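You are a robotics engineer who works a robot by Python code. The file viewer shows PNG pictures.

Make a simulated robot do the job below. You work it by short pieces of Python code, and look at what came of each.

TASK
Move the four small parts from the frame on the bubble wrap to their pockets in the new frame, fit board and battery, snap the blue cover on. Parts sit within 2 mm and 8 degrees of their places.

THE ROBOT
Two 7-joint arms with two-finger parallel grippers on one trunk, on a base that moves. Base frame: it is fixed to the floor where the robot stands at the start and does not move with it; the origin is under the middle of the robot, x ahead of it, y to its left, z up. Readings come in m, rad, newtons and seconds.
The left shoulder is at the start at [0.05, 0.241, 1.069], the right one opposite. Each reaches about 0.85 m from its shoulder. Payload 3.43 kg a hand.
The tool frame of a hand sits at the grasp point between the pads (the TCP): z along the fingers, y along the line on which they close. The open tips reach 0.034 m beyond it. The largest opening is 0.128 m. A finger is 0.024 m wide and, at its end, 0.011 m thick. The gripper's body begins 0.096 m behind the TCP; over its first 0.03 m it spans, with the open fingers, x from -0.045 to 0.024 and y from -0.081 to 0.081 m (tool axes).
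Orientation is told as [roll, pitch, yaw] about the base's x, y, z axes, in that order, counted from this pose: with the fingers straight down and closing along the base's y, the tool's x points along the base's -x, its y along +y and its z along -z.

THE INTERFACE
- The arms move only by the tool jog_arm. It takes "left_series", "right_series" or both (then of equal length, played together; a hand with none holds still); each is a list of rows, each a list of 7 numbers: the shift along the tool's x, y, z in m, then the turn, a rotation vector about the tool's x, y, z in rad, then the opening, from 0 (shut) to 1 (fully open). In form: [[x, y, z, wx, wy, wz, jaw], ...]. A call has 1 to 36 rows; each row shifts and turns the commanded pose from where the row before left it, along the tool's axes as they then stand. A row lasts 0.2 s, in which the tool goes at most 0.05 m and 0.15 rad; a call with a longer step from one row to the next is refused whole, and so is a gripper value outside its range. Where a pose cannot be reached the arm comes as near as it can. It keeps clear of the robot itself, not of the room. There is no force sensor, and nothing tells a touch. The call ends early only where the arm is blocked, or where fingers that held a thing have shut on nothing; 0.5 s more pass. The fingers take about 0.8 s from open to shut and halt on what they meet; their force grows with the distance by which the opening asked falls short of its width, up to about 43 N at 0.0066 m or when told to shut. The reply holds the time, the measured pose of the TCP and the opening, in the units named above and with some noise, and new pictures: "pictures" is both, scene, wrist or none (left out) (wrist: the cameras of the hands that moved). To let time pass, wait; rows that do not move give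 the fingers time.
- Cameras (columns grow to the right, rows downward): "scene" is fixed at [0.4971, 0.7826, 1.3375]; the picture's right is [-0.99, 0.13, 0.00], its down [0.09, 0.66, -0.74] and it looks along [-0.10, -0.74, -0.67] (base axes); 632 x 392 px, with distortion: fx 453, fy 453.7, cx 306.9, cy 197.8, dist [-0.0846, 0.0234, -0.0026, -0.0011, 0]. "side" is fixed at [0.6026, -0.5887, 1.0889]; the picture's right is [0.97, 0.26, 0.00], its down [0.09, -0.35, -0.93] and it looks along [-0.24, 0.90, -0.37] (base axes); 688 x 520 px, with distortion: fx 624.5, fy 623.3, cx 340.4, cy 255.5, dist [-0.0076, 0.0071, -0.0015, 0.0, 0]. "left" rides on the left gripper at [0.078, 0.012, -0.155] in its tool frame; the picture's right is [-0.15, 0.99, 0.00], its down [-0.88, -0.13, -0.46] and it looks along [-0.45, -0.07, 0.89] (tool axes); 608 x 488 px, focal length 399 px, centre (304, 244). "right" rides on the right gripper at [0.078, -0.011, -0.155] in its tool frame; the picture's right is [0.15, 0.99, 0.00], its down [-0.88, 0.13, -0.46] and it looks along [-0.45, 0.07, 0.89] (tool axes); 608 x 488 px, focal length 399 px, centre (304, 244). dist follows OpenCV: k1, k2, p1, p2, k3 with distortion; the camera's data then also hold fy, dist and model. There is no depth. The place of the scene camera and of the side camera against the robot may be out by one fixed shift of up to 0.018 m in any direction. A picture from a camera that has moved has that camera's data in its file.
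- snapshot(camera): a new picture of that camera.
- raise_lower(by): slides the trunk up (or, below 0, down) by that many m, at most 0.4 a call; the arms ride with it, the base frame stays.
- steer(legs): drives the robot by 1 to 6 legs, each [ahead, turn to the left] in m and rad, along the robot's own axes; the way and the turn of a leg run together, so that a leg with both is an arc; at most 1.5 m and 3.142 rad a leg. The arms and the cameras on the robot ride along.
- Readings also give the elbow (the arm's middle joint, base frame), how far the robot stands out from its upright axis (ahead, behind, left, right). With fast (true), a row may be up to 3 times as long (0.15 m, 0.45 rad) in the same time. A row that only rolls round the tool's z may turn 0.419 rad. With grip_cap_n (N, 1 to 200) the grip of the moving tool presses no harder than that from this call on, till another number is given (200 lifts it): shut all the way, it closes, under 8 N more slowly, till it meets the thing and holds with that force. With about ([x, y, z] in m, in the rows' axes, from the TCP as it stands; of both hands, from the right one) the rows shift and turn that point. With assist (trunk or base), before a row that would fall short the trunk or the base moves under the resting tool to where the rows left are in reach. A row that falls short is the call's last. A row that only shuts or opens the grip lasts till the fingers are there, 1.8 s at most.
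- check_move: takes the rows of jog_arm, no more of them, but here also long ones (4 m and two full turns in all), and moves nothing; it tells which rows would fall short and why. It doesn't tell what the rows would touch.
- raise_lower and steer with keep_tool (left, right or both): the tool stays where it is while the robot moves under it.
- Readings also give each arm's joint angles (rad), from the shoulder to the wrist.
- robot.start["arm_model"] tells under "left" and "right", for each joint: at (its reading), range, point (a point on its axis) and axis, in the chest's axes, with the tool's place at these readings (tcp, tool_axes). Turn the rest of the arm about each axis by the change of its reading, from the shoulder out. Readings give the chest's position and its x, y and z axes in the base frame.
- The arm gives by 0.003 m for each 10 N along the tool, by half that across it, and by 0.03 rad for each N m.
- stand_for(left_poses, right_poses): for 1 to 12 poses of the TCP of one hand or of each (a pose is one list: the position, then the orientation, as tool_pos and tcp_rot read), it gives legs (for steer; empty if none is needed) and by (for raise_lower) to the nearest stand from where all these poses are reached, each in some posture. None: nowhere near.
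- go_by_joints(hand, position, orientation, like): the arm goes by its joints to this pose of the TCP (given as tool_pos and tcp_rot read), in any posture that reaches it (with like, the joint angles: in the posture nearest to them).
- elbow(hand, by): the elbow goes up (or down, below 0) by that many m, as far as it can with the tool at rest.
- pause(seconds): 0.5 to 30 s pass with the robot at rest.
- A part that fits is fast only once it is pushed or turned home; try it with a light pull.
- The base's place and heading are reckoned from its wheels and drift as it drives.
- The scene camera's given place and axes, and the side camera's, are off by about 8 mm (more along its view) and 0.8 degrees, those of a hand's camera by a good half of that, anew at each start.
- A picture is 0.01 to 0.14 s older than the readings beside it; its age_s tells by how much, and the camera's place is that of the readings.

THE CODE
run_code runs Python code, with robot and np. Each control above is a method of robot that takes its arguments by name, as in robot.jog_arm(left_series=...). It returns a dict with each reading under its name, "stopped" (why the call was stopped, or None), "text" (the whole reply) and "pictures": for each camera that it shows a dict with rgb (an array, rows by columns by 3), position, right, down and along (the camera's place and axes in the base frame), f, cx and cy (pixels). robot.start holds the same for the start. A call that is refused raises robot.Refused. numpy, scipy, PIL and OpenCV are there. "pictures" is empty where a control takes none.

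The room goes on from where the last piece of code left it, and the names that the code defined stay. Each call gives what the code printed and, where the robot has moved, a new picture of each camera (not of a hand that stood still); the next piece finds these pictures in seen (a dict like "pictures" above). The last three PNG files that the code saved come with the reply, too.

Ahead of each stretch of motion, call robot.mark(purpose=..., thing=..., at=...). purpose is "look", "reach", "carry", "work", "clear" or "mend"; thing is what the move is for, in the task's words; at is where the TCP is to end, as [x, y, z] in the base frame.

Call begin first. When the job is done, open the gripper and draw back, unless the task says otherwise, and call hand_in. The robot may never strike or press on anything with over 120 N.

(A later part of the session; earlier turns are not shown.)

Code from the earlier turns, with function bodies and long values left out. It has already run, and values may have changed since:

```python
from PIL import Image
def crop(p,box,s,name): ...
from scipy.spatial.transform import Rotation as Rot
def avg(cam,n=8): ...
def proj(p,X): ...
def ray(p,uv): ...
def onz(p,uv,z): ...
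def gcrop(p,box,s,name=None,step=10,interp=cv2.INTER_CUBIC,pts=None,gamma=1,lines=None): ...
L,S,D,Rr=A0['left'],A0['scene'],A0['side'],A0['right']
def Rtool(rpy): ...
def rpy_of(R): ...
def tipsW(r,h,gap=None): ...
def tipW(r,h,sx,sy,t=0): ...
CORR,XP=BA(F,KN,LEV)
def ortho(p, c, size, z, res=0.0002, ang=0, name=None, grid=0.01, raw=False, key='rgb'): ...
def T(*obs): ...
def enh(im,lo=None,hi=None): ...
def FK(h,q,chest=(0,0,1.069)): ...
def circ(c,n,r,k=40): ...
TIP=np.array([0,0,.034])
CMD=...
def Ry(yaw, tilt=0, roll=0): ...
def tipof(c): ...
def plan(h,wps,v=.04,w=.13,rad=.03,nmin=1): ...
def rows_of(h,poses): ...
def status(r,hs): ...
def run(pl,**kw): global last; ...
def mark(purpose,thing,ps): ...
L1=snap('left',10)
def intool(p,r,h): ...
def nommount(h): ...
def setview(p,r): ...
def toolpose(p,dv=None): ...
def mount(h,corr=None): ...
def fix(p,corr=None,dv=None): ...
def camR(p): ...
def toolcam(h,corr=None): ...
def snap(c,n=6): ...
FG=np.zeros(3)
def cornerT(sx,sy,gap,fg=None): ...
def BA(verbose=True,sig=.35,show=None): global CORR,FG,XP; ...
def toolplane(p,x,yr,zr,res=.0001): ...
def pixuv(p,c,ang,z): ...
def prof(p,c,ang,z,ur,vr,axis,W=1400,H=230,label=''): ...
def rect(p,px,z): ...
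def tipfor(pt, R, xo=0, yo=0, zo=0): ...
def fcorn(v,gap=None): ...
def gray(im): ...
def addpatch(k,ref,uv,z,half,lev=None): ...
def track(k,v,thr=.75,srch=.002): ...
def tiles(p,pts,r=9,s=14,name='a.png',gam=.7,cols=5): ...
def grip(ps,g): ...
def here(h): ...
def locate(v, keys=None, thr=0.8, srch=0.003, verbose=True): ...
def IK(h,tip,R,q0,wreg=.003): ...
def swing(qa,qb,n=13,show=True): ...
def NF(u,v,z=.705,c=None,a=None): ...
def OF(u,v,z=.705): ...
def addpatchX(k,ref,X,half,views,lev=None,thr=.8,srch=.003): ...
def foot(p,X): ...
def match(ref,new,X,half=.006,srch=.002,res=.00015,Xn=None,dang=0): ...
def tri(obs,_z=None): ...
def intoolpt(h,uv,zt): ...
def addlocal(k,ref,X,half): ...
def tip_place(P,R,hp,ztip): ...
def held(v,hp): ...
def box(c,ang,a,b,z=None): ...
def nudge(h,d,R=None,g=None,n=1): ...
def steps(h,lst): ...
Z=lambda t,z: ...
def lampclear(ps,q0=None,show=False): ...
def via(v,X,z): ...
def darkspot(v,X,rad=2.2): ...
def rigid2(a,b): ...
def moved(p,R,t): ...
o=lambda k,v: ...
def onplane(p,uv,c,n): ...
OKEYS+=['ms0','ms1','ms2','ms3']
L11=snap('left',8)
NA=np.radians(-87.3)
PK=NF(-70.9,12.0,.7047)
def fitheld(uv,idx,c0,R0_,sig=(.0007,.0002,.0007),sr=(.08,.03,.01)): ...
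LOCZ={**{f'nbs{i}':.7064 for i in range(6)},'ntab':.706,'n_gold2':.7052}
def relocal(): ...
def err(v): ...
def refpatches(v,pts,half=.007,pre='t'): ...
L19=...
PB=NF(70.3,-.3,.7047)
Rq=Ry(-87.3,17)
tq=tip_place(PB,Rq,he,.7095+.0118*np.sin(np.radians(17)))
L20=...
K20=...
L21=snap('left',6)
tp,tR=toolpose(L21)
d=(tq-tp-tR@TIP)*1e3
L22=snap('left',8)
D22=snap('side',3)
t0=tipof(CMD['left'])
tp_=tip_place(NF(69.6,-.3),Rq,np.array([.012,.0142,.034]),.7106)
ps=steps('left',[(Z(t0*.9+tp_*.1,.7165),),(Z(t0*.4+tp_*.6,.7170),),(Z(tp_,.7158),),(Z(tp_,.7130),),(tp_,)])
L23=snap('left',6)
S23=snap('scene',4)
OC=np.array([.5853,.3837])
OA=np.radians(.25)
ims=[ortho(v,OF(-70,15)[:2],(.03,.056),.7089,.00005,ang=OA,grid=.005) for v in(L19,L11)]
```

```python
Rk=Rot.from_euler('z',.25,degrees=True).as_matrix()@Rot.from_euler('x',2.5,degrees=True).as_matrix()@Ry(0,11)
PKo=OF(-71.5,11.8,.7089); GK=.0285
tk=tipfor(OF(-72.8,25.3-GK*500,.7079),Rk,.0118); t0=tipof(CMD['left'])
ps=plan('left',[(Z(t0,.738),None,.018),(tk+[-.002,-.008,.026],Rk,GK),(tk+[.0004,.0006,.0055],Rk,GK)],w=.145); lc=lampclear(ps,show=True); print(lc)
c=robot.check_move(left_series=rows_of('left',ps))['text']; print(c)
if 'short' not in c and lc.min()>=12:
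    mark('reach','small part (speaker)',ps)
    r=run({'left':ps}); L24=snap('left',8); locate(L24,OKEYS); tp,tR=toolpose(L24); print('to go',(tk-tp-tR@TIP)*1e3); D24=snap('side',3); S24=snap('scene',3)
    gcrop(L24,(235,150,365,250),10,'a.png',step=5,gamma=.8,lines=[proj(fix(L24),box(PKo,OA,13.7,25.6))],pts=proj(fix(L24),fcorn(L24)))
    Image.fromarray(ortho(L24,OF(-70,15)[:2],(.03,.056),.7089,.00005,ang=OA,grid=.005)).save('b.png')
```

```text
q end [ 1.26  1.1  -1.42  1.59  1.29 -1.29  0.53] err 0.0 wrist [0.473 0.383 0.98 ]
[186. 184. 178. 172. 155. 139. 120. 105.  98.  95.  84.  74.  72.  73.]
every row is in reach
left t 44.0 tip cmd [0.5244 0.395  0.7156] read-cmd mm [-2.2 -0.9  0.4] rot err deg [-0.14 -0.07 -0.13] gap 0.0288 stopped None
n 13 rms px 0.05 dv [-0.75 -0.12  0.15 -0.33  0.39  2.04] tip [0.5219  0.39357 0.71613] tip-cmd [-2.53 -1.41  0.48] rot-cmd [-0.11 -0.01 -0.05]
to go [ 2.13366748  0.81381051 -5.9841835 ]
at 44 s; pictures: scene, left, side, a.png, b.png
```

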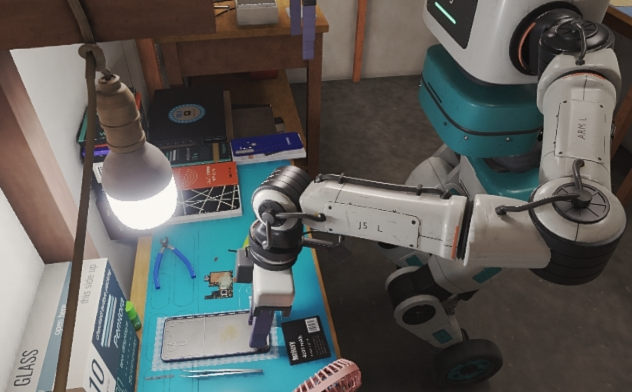

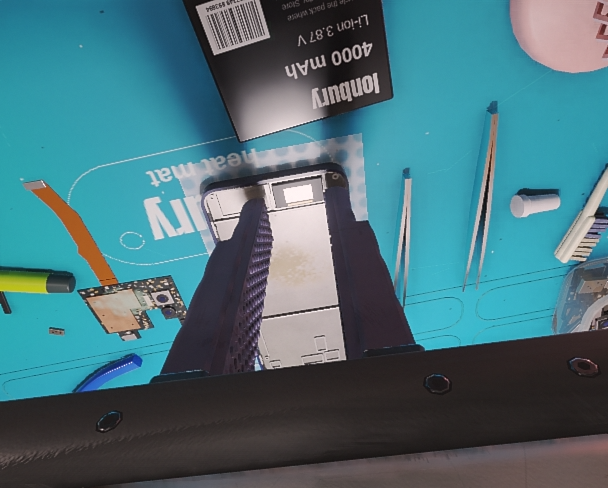

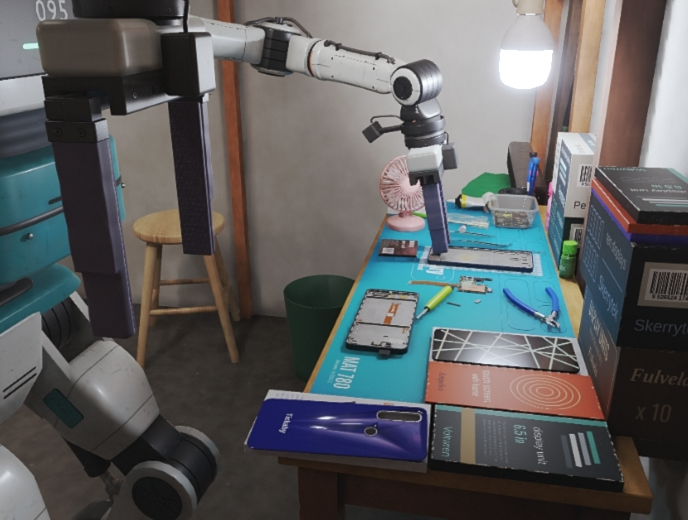

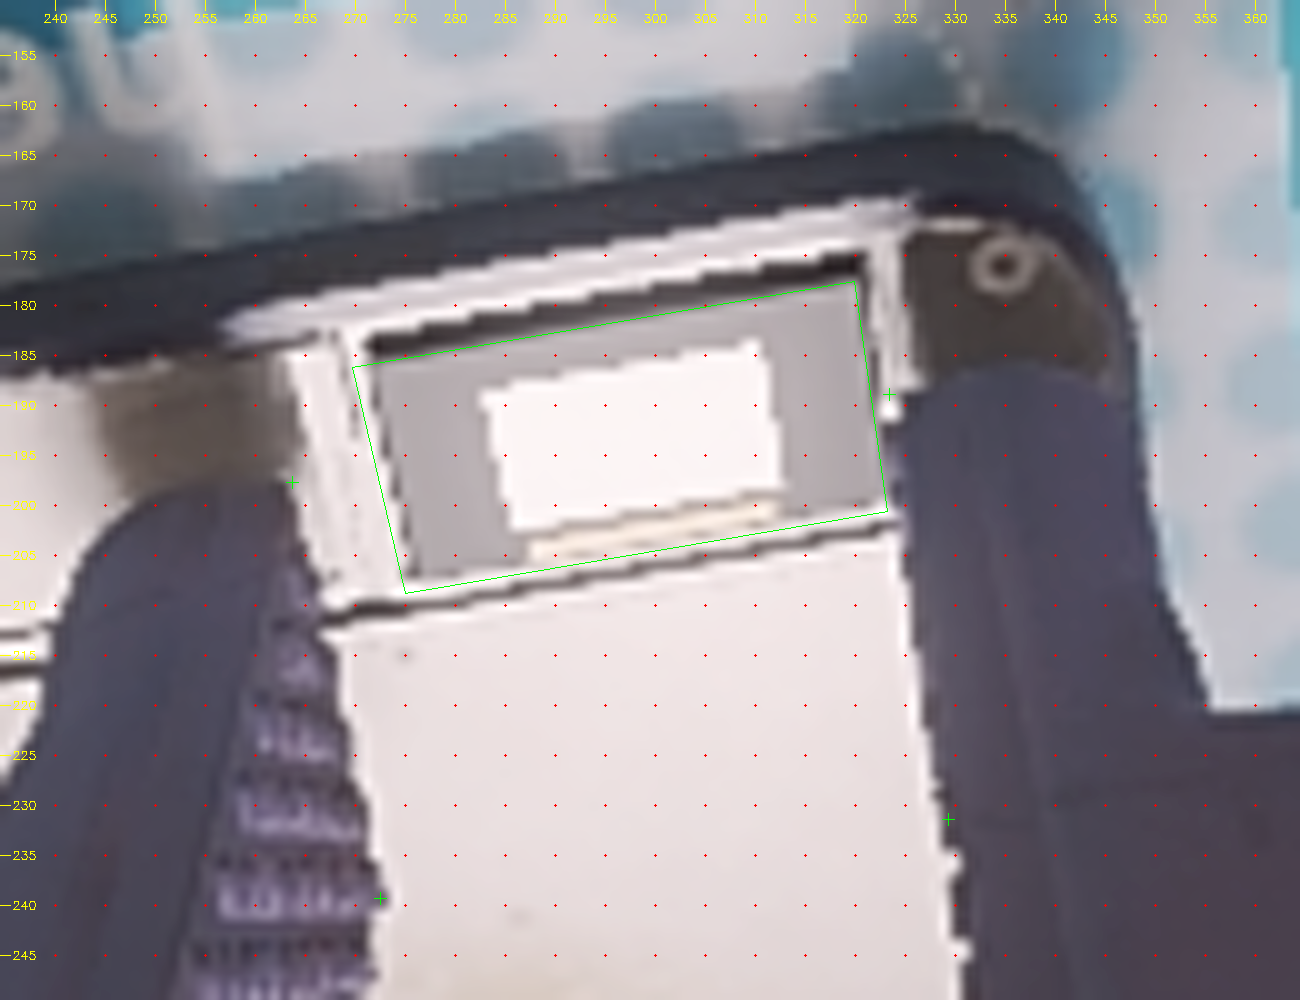

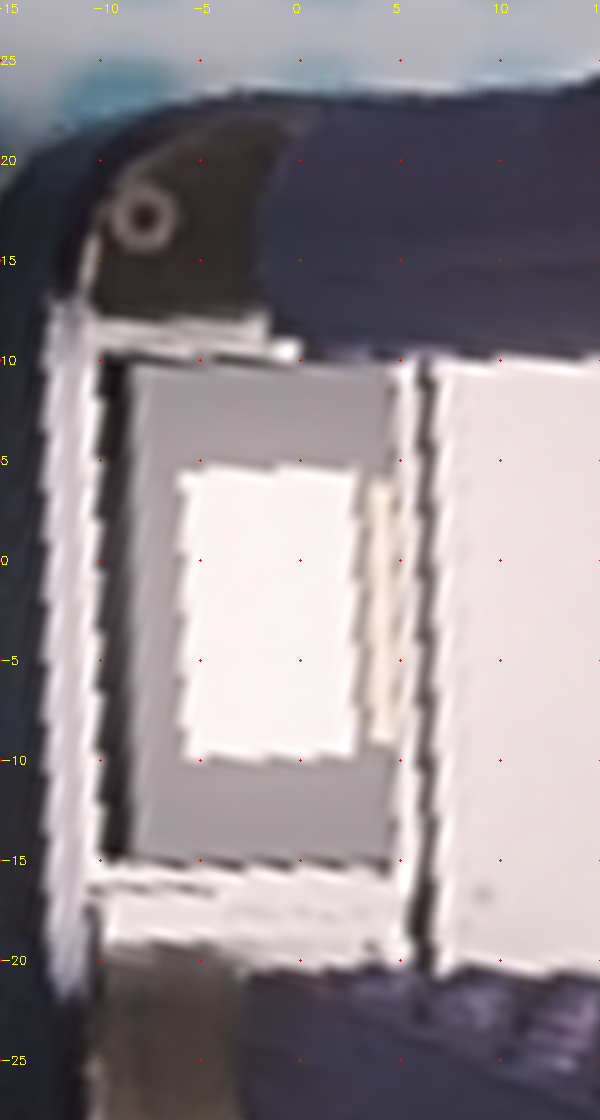

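```python
PKo=OF(-71.7,12.35,.7089); tk=tipfor(OF(-73.0,25.9-14.4,.7079),Rk,.0118)
def toOF(X): d=(np.array(X)[...,:2]-OC)*1e3; return np.stack([d[...,0]*np.cos(OA)+d[...,1]*np.sin(OA),-d[...,0]*np.sin(OA)+d[...,1]*np.cos(OA),np.array(X)[...,2]*1e3],-1).round(2)
ps=nudge('left',(1.0,.8,-3.3),n=2); mark('reach','small part (speaker)',ps)
r=run({'left':ps}); L25=snap('left',6); locate(L25,OKEYS); tp,tR=toolpose(L25); print('to go',(tk-tp-tR@TIP)*1e3); print(toOF(fcorn(L25,L25['gap']-2*FG[1])))
gcrop(L25,(235,150,365,250),10,'a.png',step=5,gamma=.8,lines=[proj(fix(L25),box(PKo,OA,13.7,25.6))],pts=proj(fix(L25),fcorn(L25)));
```

```text
left t 44.7 tip cmd [0.5254 0.3958 0.7123] read-cmd mm [-1.8 -0.3 -0.3] rot err deg [-0.03 -0.07 -0.23] gap 0.0288 stopped None
n 13 rms px 0.05 dv [-0.67 -0.42  0.18 -0.45  0.34  1.14] tip [0.52331 0.39458 0.71246] tip-cmd [-2.13 -1.21  0.11] rot-cmd [-0.09 -0.03 -0.07]
to go [ 0.52897169  0.25451601 -2.30984812]
[[-50.43  -3.35 714.13]
 [-50.39  25.43 715.35]
 [-73.51  -3.13 709.64]
 [-73.48  25.64 710.85]]
at 45 s; pictures: scene, left, side, a.png
```

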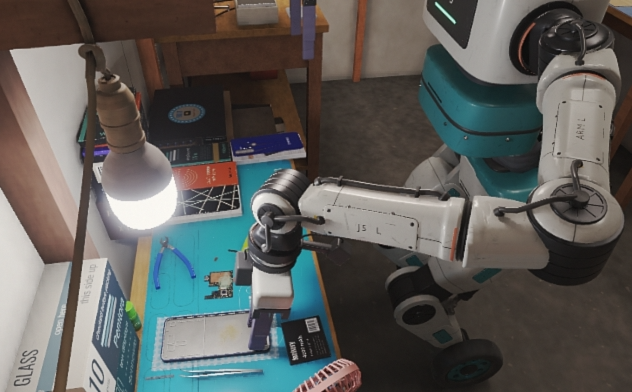

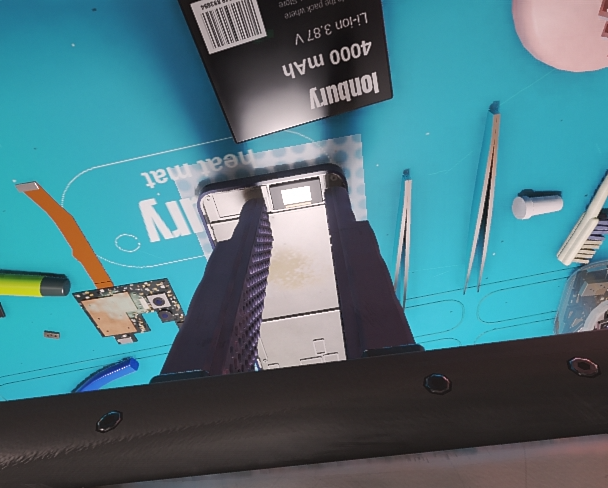

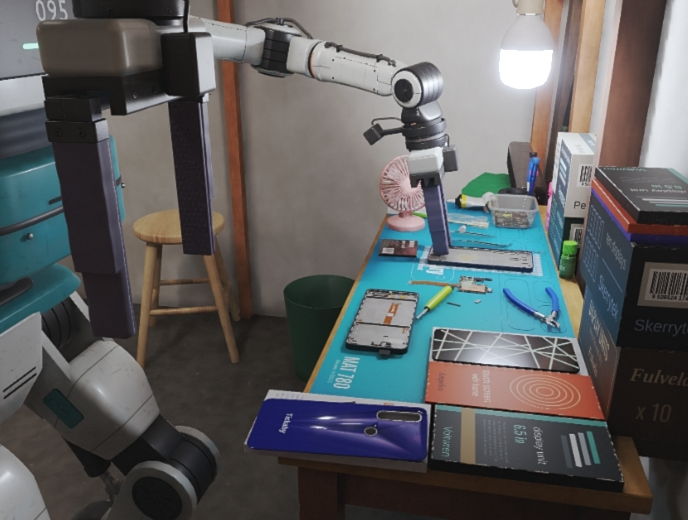

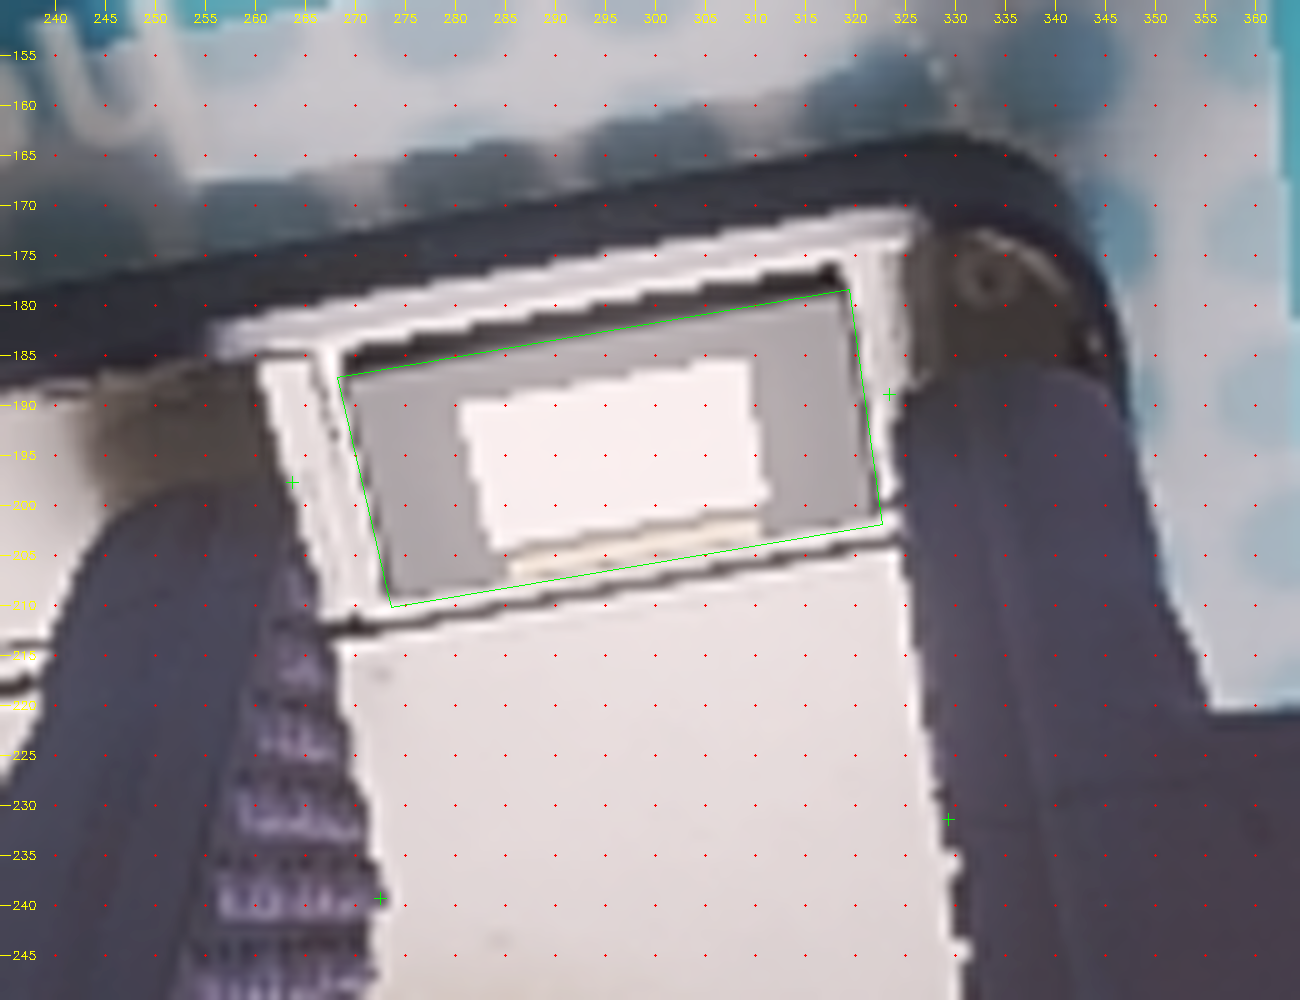

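```python
ps=nudge('left',(.5,.05,-2.6),n=2); mark('reach','small part (speaker)',ps)
r=run({'left':ps}); L26=snap('left',6); locate(L26,OKEYS); tp,tR=toolpose(L26); print('to go',(tk-tp-tR@TIP)*1e3); print(toOF(fcorn(L26,L26['gap']-2*FG[1])))
gcrop(L26,(235,150,365,250),10,'a.png',step=5,gamma=.8,lines=[proj(fix(L26),box(PKo,OA,13.7,25.6))],pts=proj(fix(L26),fcorn(L26)));
```

```text
left t 45.4 tip cmd [0.5259 0.3958 0.7097] read-cmd mm [-0.6 -1.7  2.8] rot err deg [ 0.09 -0.07 -0.15] gap 0.0287 stopped None
n 13 rms px 0.05 dv [-0.95  0.01 -0.48 -0.89  0.21  0.67] tip [0.52452 0.39459 0.7115 ] tip-cmd [-1.42 -1.24  1.76] rot-cmd [ 0.01 -0.07 -0.06]
to go [-0.68481966  0.23931021 -1.35513879]
[[-49.21  -3.29 713.16]
 [-49.18  25.38 714.42]
 [-72.3   -3.07 708.65]
 [-72.27  25.61 709.91]]
at 45 s; pictures: scene, side, a.png
```

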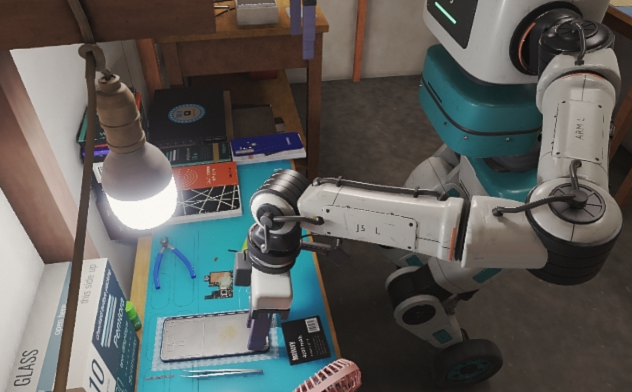

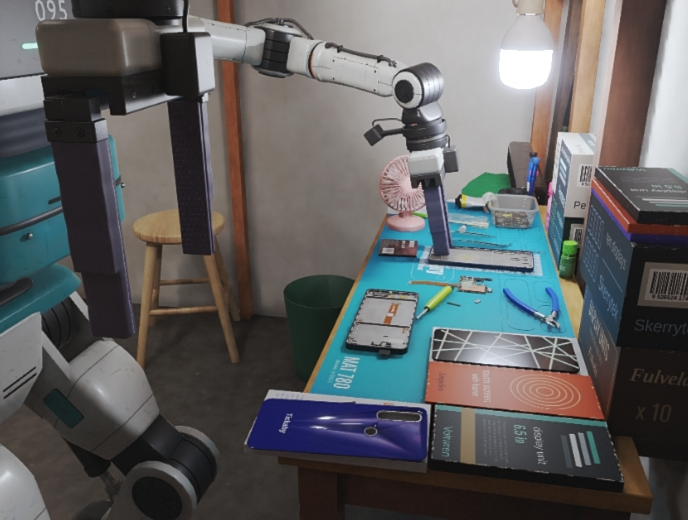

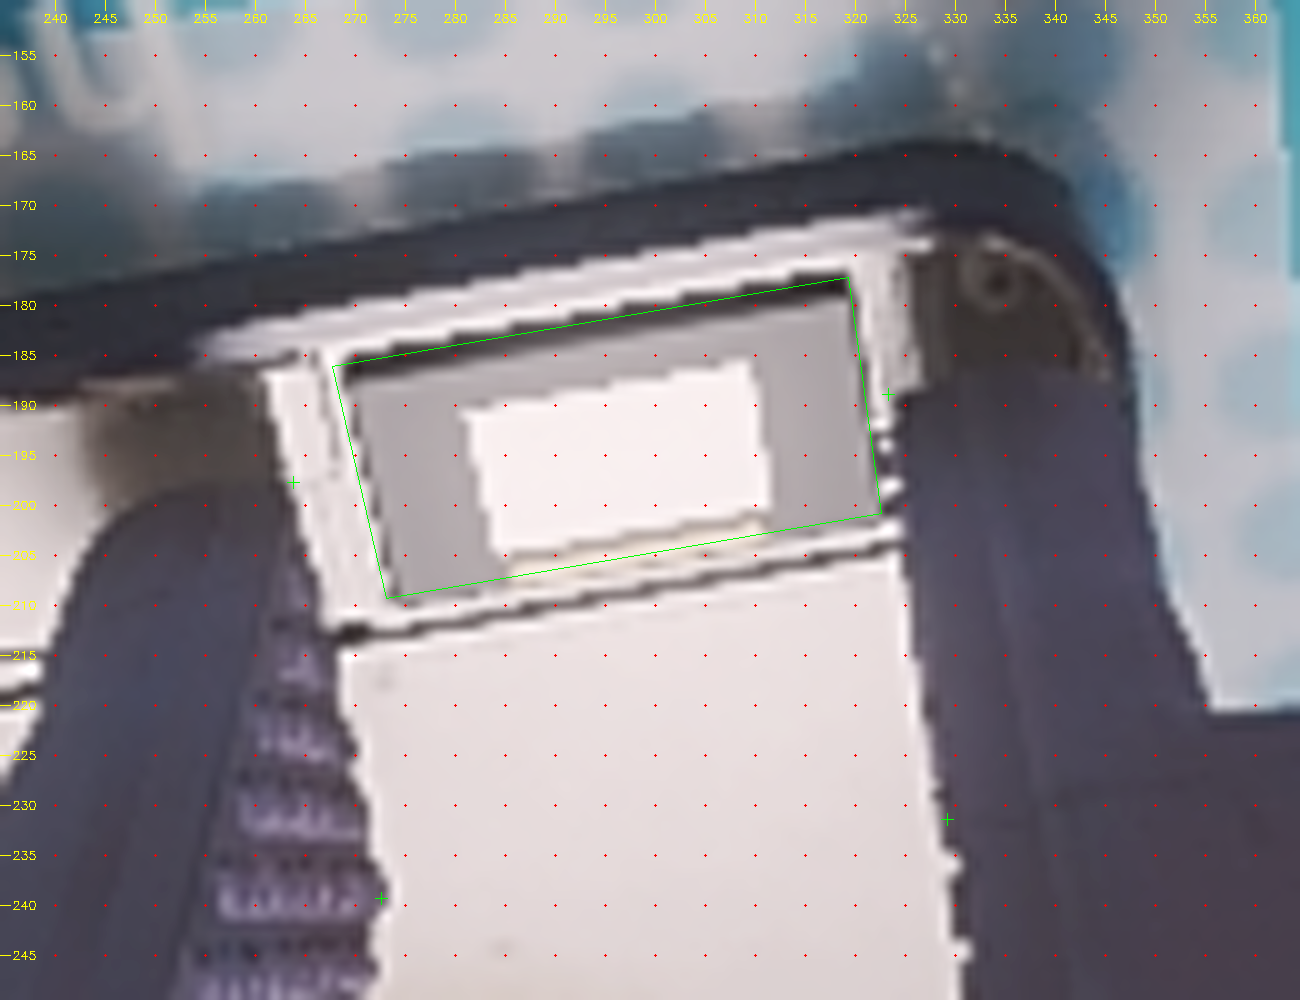

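```python
piv=np.array([.0118,.0144+.0105,.034]); c=CMD['left']; pw=c['p']+c['R']@piv
Rk=Rot.from_euler('z',.25,degrees=True).as_matrix()@Rot.from_euler('x',4.1,degrees=True).as_matrix()@Ry(0,11)
t=pw+[-.0002,0,.0011]-Rk@(piv-TIP)
ps=plan('left',[(t,Rk,GK)],nmin=2); mark('reach','small part (speaker)',ps)
r=run({'left':ps}); L27=snap('left',6); locate(L27,OKEYS); print(toOF(fcorn(L27,L27['gap']-2*FG[1])))
gcrop(L27,(235,150,365,250),10,'a.png',step=5,gamma=.8,lines=[proj(fix(L27),box(PKo,OA,13.7,25.6))],pts=proj(fix(L27),fcorn(L27)))
for v in(L25,L26,L27):
    m,s=match(L24,v,PKo,.008,.003); print(np.round((onz(fix(v),m,PKo[2])-PKo)*1e3,2),round(float(s),2))
```

```text
left t 46.2 tip cmd [0.5257 0.3958 0.7102] read-cmd mm [-0.1 -1.1  2. ] rot err deg [-0.05 -0.03  0.02] gap 0.0288 stopped None
n 13 rms px 0.06 dv [-0.48  0.24 -1.26  0.9   0.7   0.33] tip [0.52495 0.39509 0.71101] tip-cmd [-0.78 -0.72  0.86] rot-cmd [-0.05  0.01 -0.02]
[[-48.76  -2.87 712.26]
 [-48.75  25.86 714.29]
 [-71.85  -2.55 707.79]
 [-71.84  26.18 709.82]]
[-0.05 -0.06  0.  ] 0.97
[0.98 0.3  0.  ] 0.97
[1.3 0.8 0. ] 0.97
at 46 s; pictures: scene, side, a.png
```

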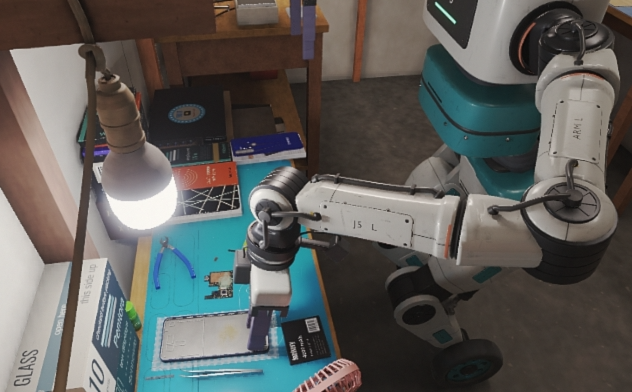

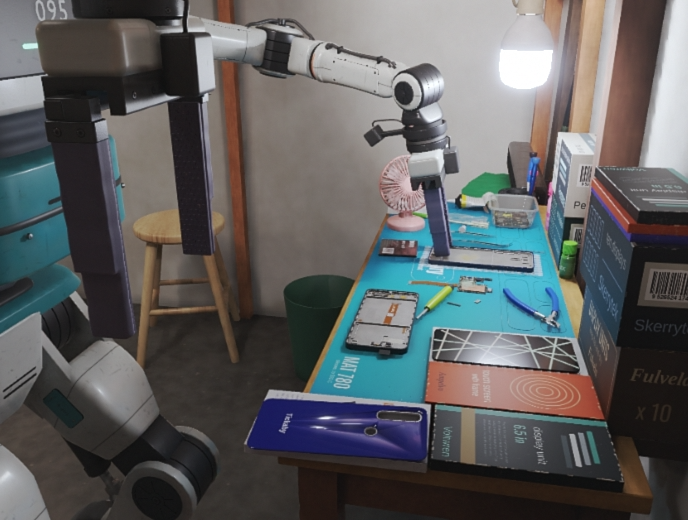

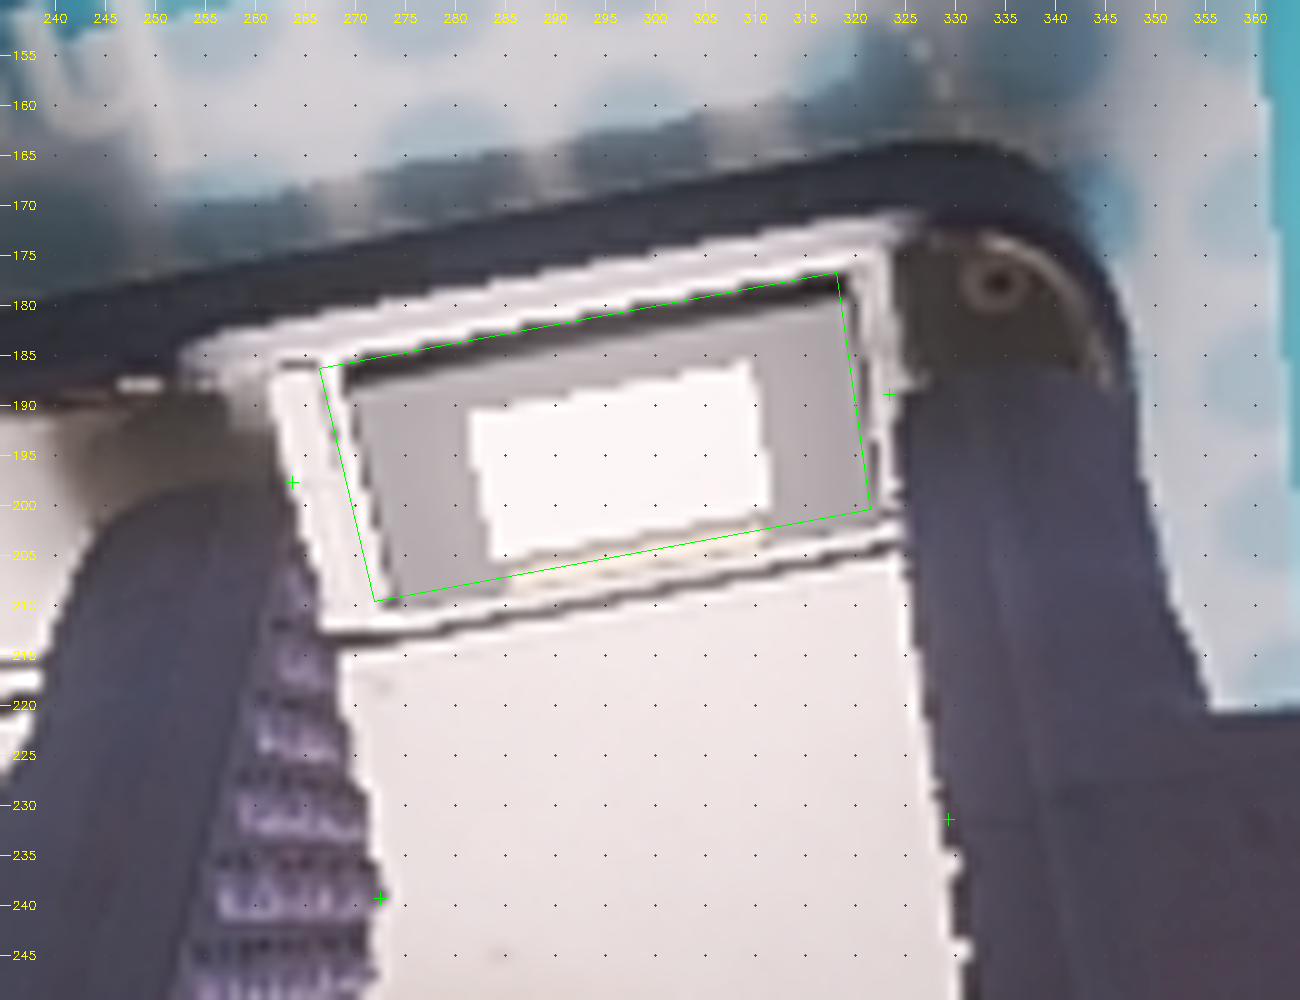

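```python
ps=grip(here('left'),0)[1:]; mark('reach','small part (speaker)',ps)
r=run({'left':ps},grip_cap_n=3); L28=snap('left',6); locate(L28,OKEYS); print(toOF(fcorn(L28,L28['gap']-2*FG[1]))); D28=snap('side',3)
gcrop(L28,(235,150,365,250),10,'a.png',step=5,gamma=.8,lines=[proj(fix(L28),box(PKo,OA,13.7,25.6))],pts=proj(fix(L28),fcorn(L28)))
m,s=match(L24,L28,PKo,.008,.003); print(np.round((onz(fix(L28),m,PKo[2])-PKo)*1e3,2),round(float(s),2))
```

```text
left t 46.9 tip cmd [0.5257 0.3958 0.7102] read-cmd mm [-1.4 -0.2  1.3] rot err deg [-0.05 -0.14  0.02] gap 0.0258 stopped None
n 13 rms px 0.06 dv [-0.49  0.13 -0.37 -0.43  0.4   0.58] tip [0.52391 0.39539 0.71095] tip-cmd [-1.83 -0.43  0.8 ] rot-cmd [-0.04 -0.09 -0.02]
[[-49.81  -1.08 712.33]
 [-49.8   24.66 714.15]
 [-72.89  -0.75 707.81]
 [-72.88  24.98 709.64]]
[ 0.77 -0.23  0.  ] 0.71
at 47 s; pictures: scene, left, side, a.png
```

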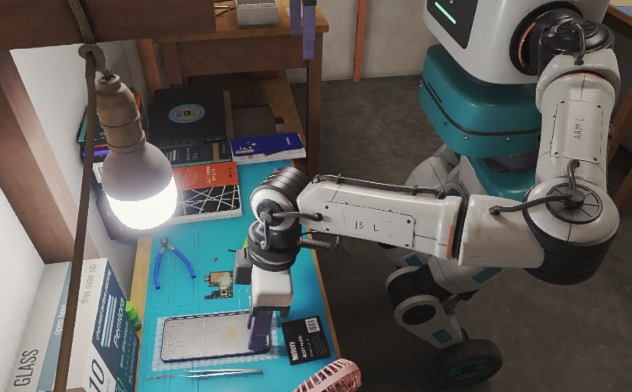

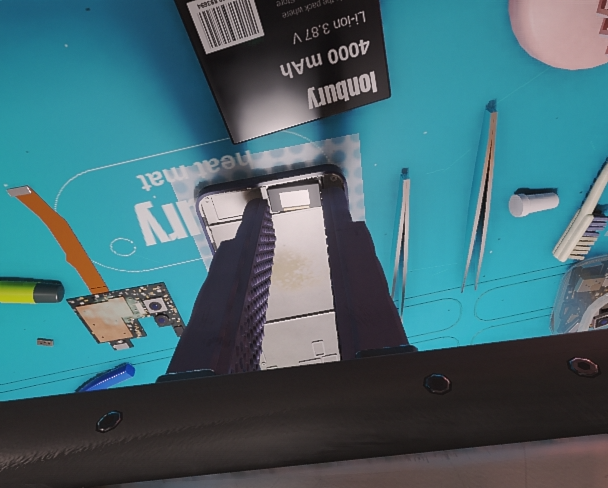

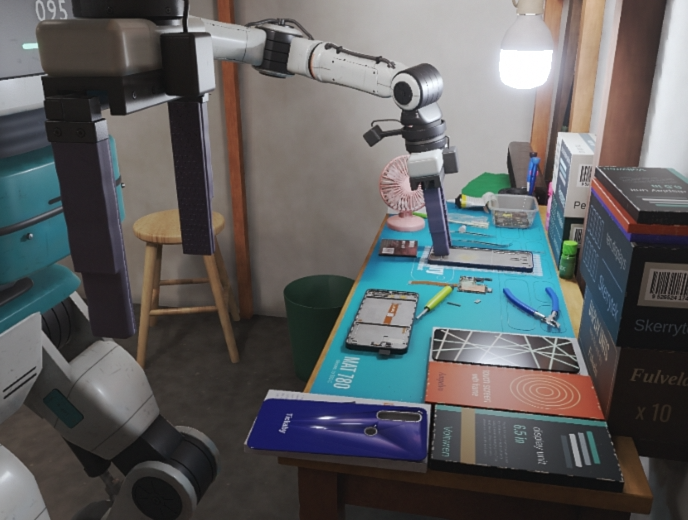

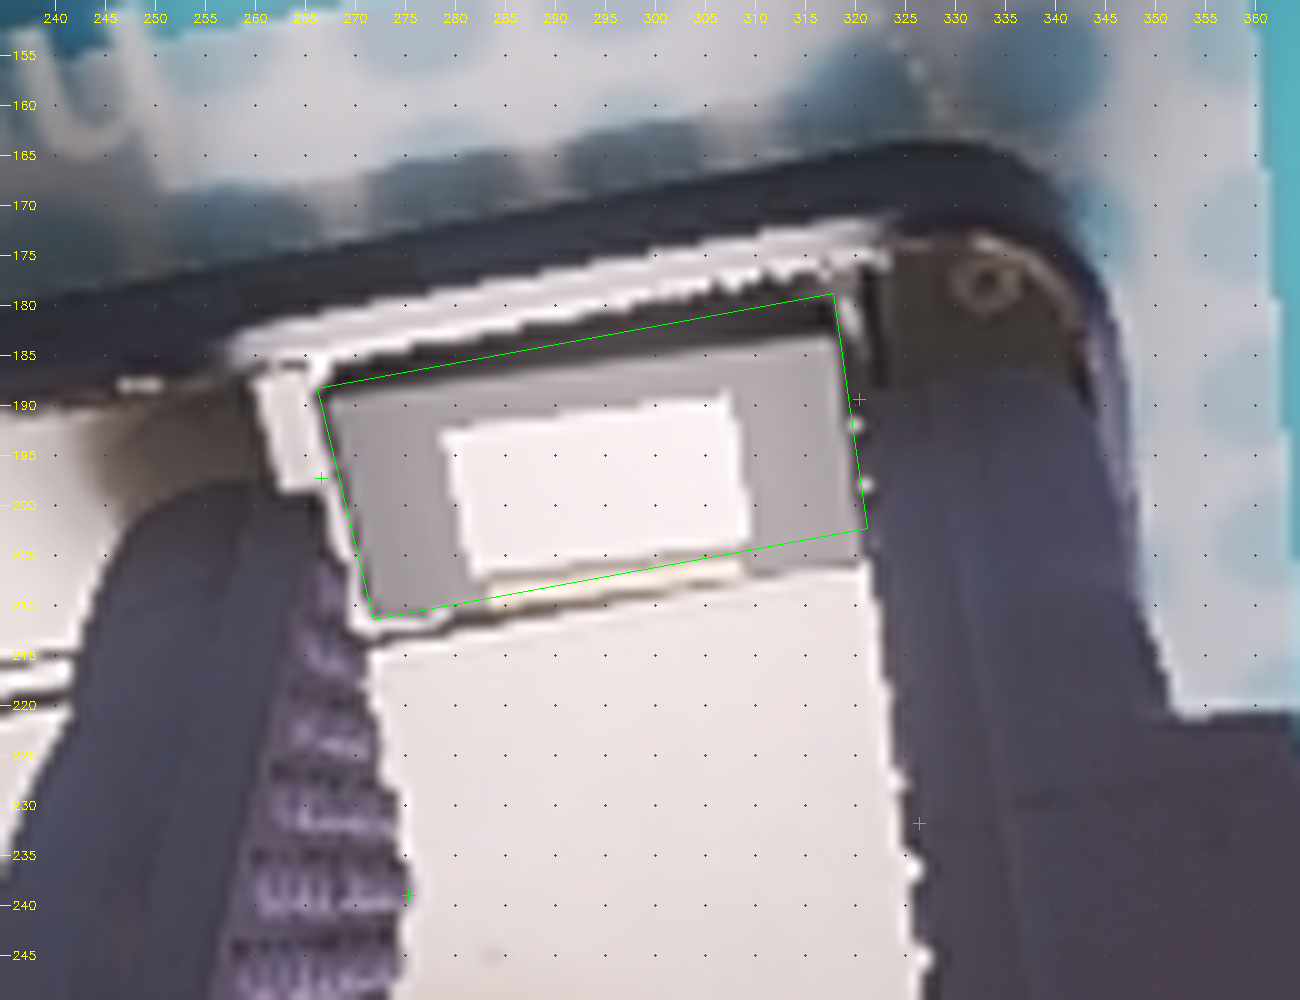

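```python
tp,tR=toolpose(L28); hk=tR.T@(onz(fix(L28),np.array([294.3,198.0]),.7113)-tp); print(hk)
Rq=Rot.from_euler('z',-87.3,degrees=True).as_matrix()@Rot.from_euler('x',1.5,degrees=True).as_matrix()@Ry(0,11)
tq=tip_place(PK,Rq,hk,.7092+.0118*np.sin(np.radians(11))); t0=tipof(CMD['left'])
ps=steps('left',[(t0+[0,0,.003],),(t0+[0,0,.010],)]); sv=dict(CMD['left']); CMD['left']=dict(p=ps[-1][0],R=ps[-1][1],g=0)
ps+=plan('left',[(t0+[0,-.004,.03],Rk,0),(tq+[.001,.004,.024],Rq,0),(tq+[.0005,.0005,.004],Rq,0)],w=.145); CMD['left']=sv; lc=lampclear(ps,show=True); print(lc)
c=robot.check_move(left_series=rows_of('left',ps))['text']; print(c)
if 'short' not in c and lc.min()>=12:
    mark('carry','small part (speaker)',ps)
    r=run({'left':ps}); L29=snap('left',8); D29=snap('side',4); S29=snap('scene',4)
    ob=locate(L29,BKEYS+['ms3']); print([(o[0],np.round(o[2]-proj(fix(L29),o[1]),2).tolist()) for o in ob]); tp,tR=toolpose(L29); print('to go',(tq-tp-tR@TIP)*1e3)
    gcrop(L29,(235,150,365,250),10,'a.png',step=5,gamma=.8,lines=[proj(fix(L29),box(PK,NA,15.6,28,.7055))],pts=[(294.3,198.0)])
    hw=held(L29,hk); gcrop(D29,(375,265,425,310),20,'b.png',step=5,gamma=.7,lines=[proj(fix(D29),box(hw,NA,8.6,14.4))],pts=proj(fix(D29),fcorn(L29)))
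    ortho(L29,NF(-66,0)[:2],(.05,.084),.7055,.00007,ang=NA,grid=.005,name='c.png')
```

```text
[0.01014257 0.00020375 0.03167048]
q end [ 1.28  0.84 -1.45  1.69  1.47 -1.33 -0.7 ] err 0.0 wrist [0.475 0.249 0.98 ]
[ 72.  70.  69.  70.  75.  80.  84.  80.  81.  87.  97. 103. 112. 118. 116. 122.]
every row is in reach
left t 50.6 tip cmd [0.4845 0.1978 0.7155] read-cmd mm [-0.8 -0.1  2.1] rot err deg [-0.06 -0.13 -0.22] gap 0.0258 stopped None
n 3 rms px 0.08 dv [ 0.15  0.48 -1.14  0.34 -0.1  -0.57] tip [0.48396 0.19816 0.71589] tip-cmd [-0.58  0.37  0.44] rot-cmd [-0.04 -0.12 -0.21]
[('gl0', [-0.06, 0.13]), ('gl4', [0.0, -0.0]), ('gl5', [0.06, -0.1])]
to go [ 0.08453019 -0.86764936 -4.43596476]
at 51 s; pictures: scene, left, side, a.png, b.png, c.png
```

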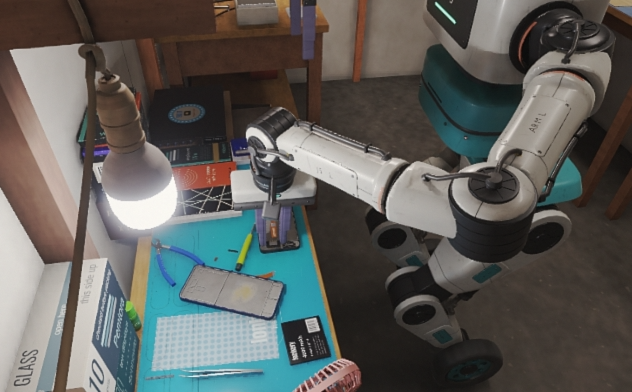

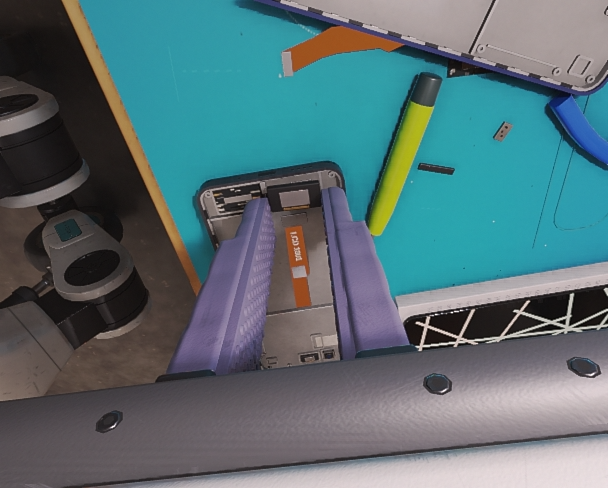

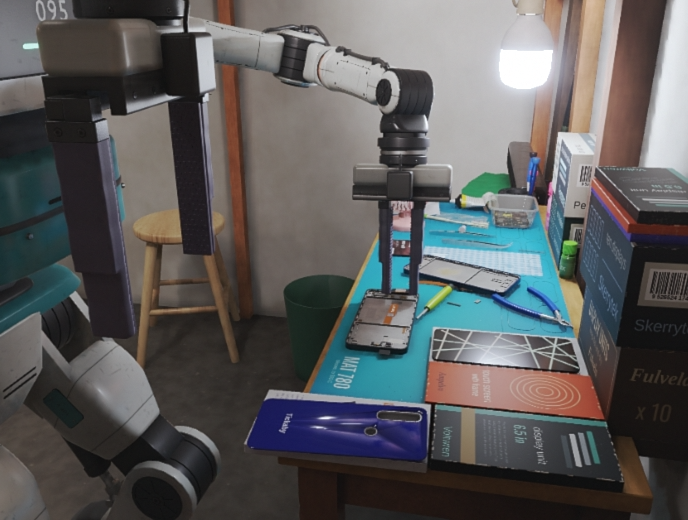

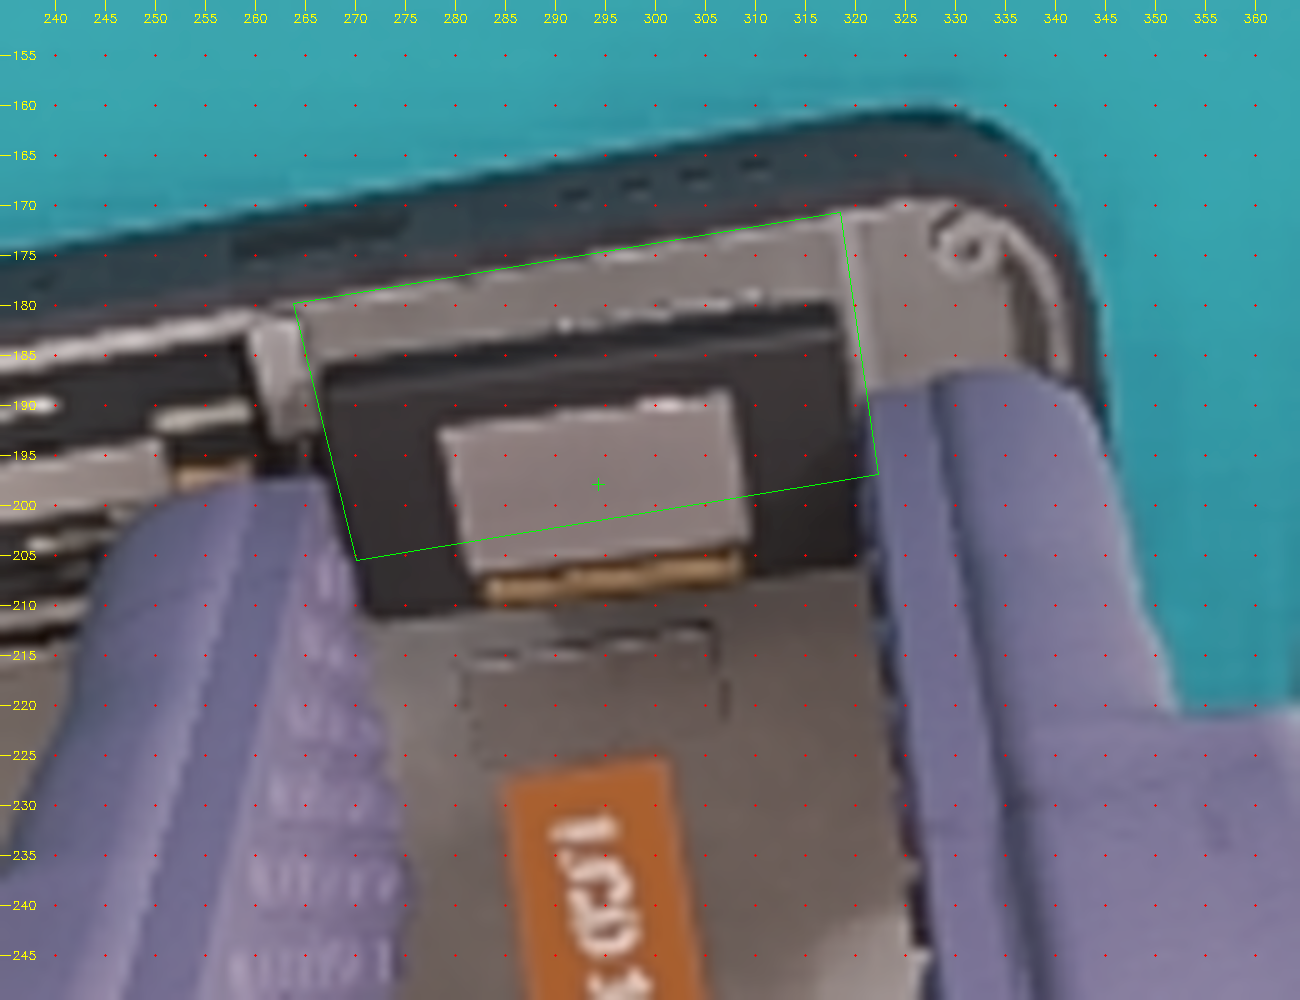

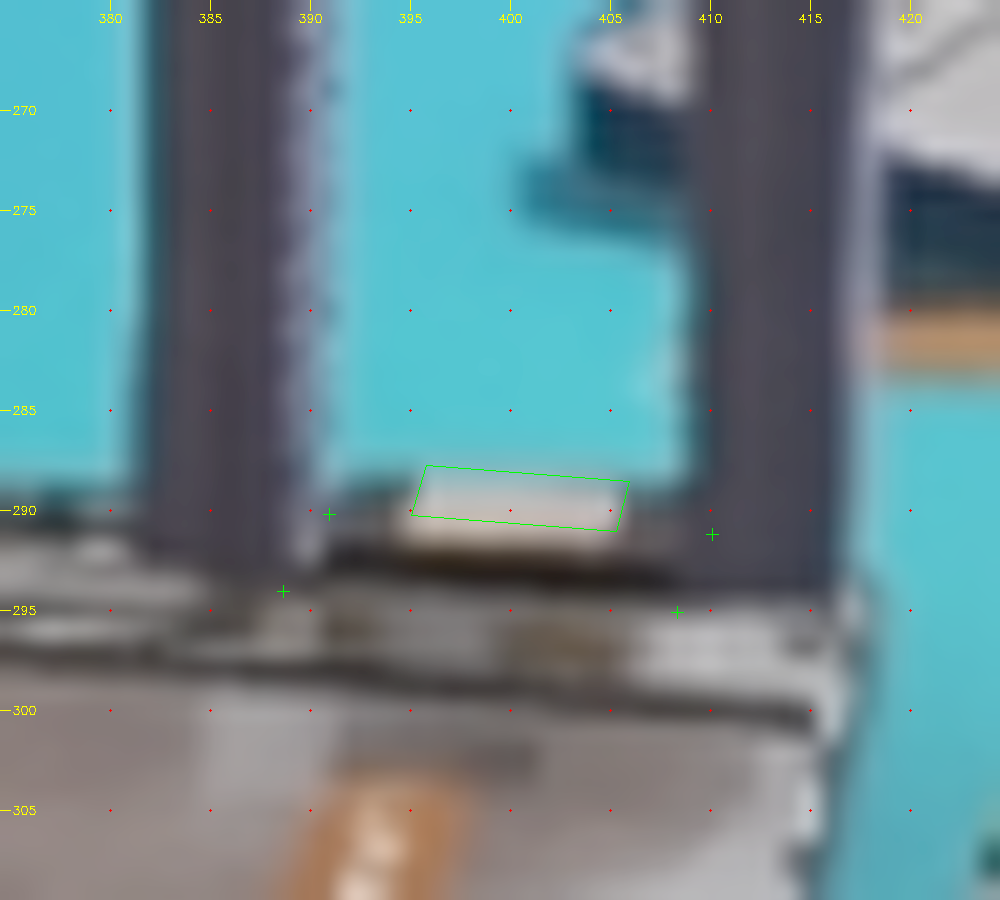

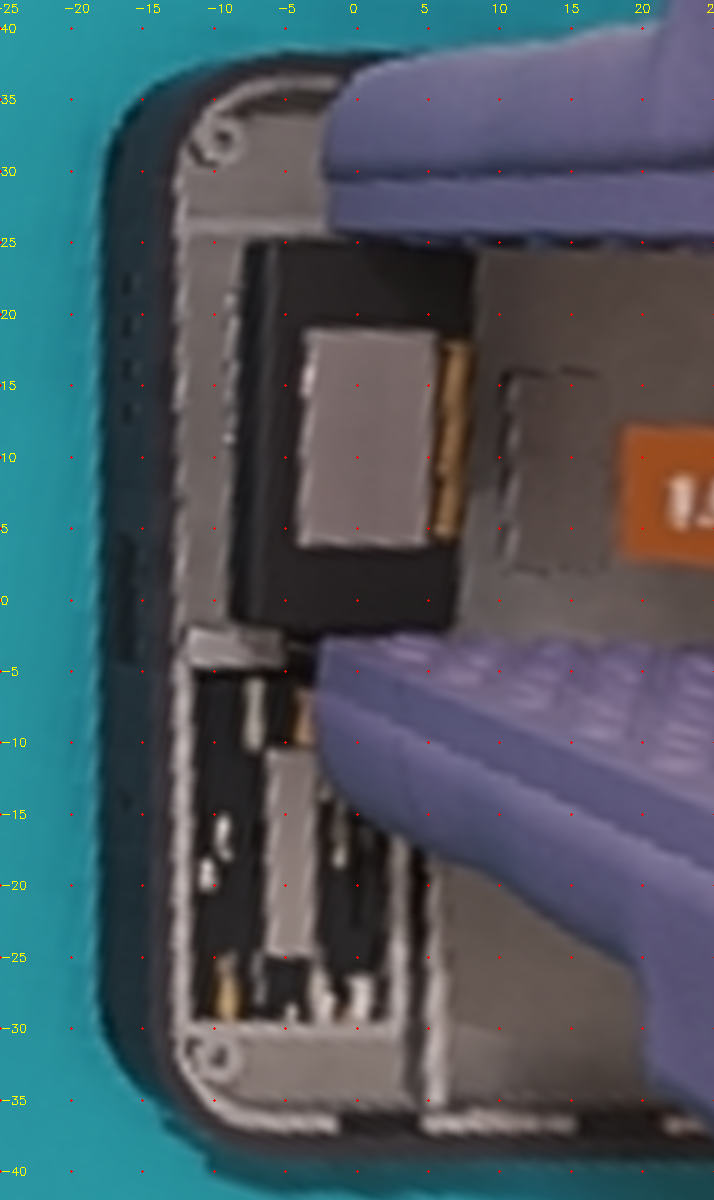

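```python
addlocal('bitp',L1,np.array([*XP['bit'][:2],XP['bit'][2]]),.006); LOCZ['bitp']=XP['bit'][2]
ob=locate(L29,['n_white','n_lcd','bitp']+[f'gl{i}' for i in range(7)],thr=.6); print([(o[0],np.round(o[2]-proj(fix(L29),o[1]),2).tolist()) for o in ob])
tp,tR=toolpose(L29); hw=held(L29,hk); Rsp=tR@Ry(0,11).T
def cub(c,R,a,b,zs): return [np.array([c+R@[sx*a/2e3,sy*b/2e3,z/1e3] for sx,sy in((-1,-1),(1,-1),(1,1),(-1,1))]) for z in zs]
ls=[proj(fix(D29),q) for q in cub(hw,Rsp,13.7,25.7,(-.4,-3.6))]; print(np.round(ls,1))
a=gcrop(D29,(380,278,420,303),25,step=5,gamma=.7); b=gcrop(D29,(380,278,420,303),25,step=5,gamma=.7,lines=ls); Image.fromarray(np.vstack([a,b])).save('a.png')
a=ortho(S29,(.6,.3),(.3,.32),.708,.0004,grid=.02); b=ortho(S,(.6,.3),(.3,.32),.708,.0004,grid=.02); Image.fromarray(np.hstack([a,b])).save('b.png')
gcrop(D29,(395,235,595,345),7,'c.png');
```

```text
n 5 rms px 0.06 dv [ 0.15  0.53 -1.08  0.54 -0.04 -0.74] tip [0.48396 0.19821 0.71595] tip-cmd [-0.58  0.42  0.5 ] rot-cmd [-0.02 -0.12 -0.22]
[('n_white', [0.01, -0.01]), ('bitp', [-0.01, -0.0]), ('gl0', [-0.06, 0.14]), ('gl4', [0.0, 0.0]), ('gl5', [0.07, -0.1])]
[[[392.1 287.2]
  [390.8 291.1]
  [409.2 292.1]
  [410.2 288.1]]

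 [[392.1 289.2]
  [390.9 293.2]
  [409.2 294.2]
  [410.2 290.2]]]
at 51 s; pictures: a.png, b.png, c.png
```

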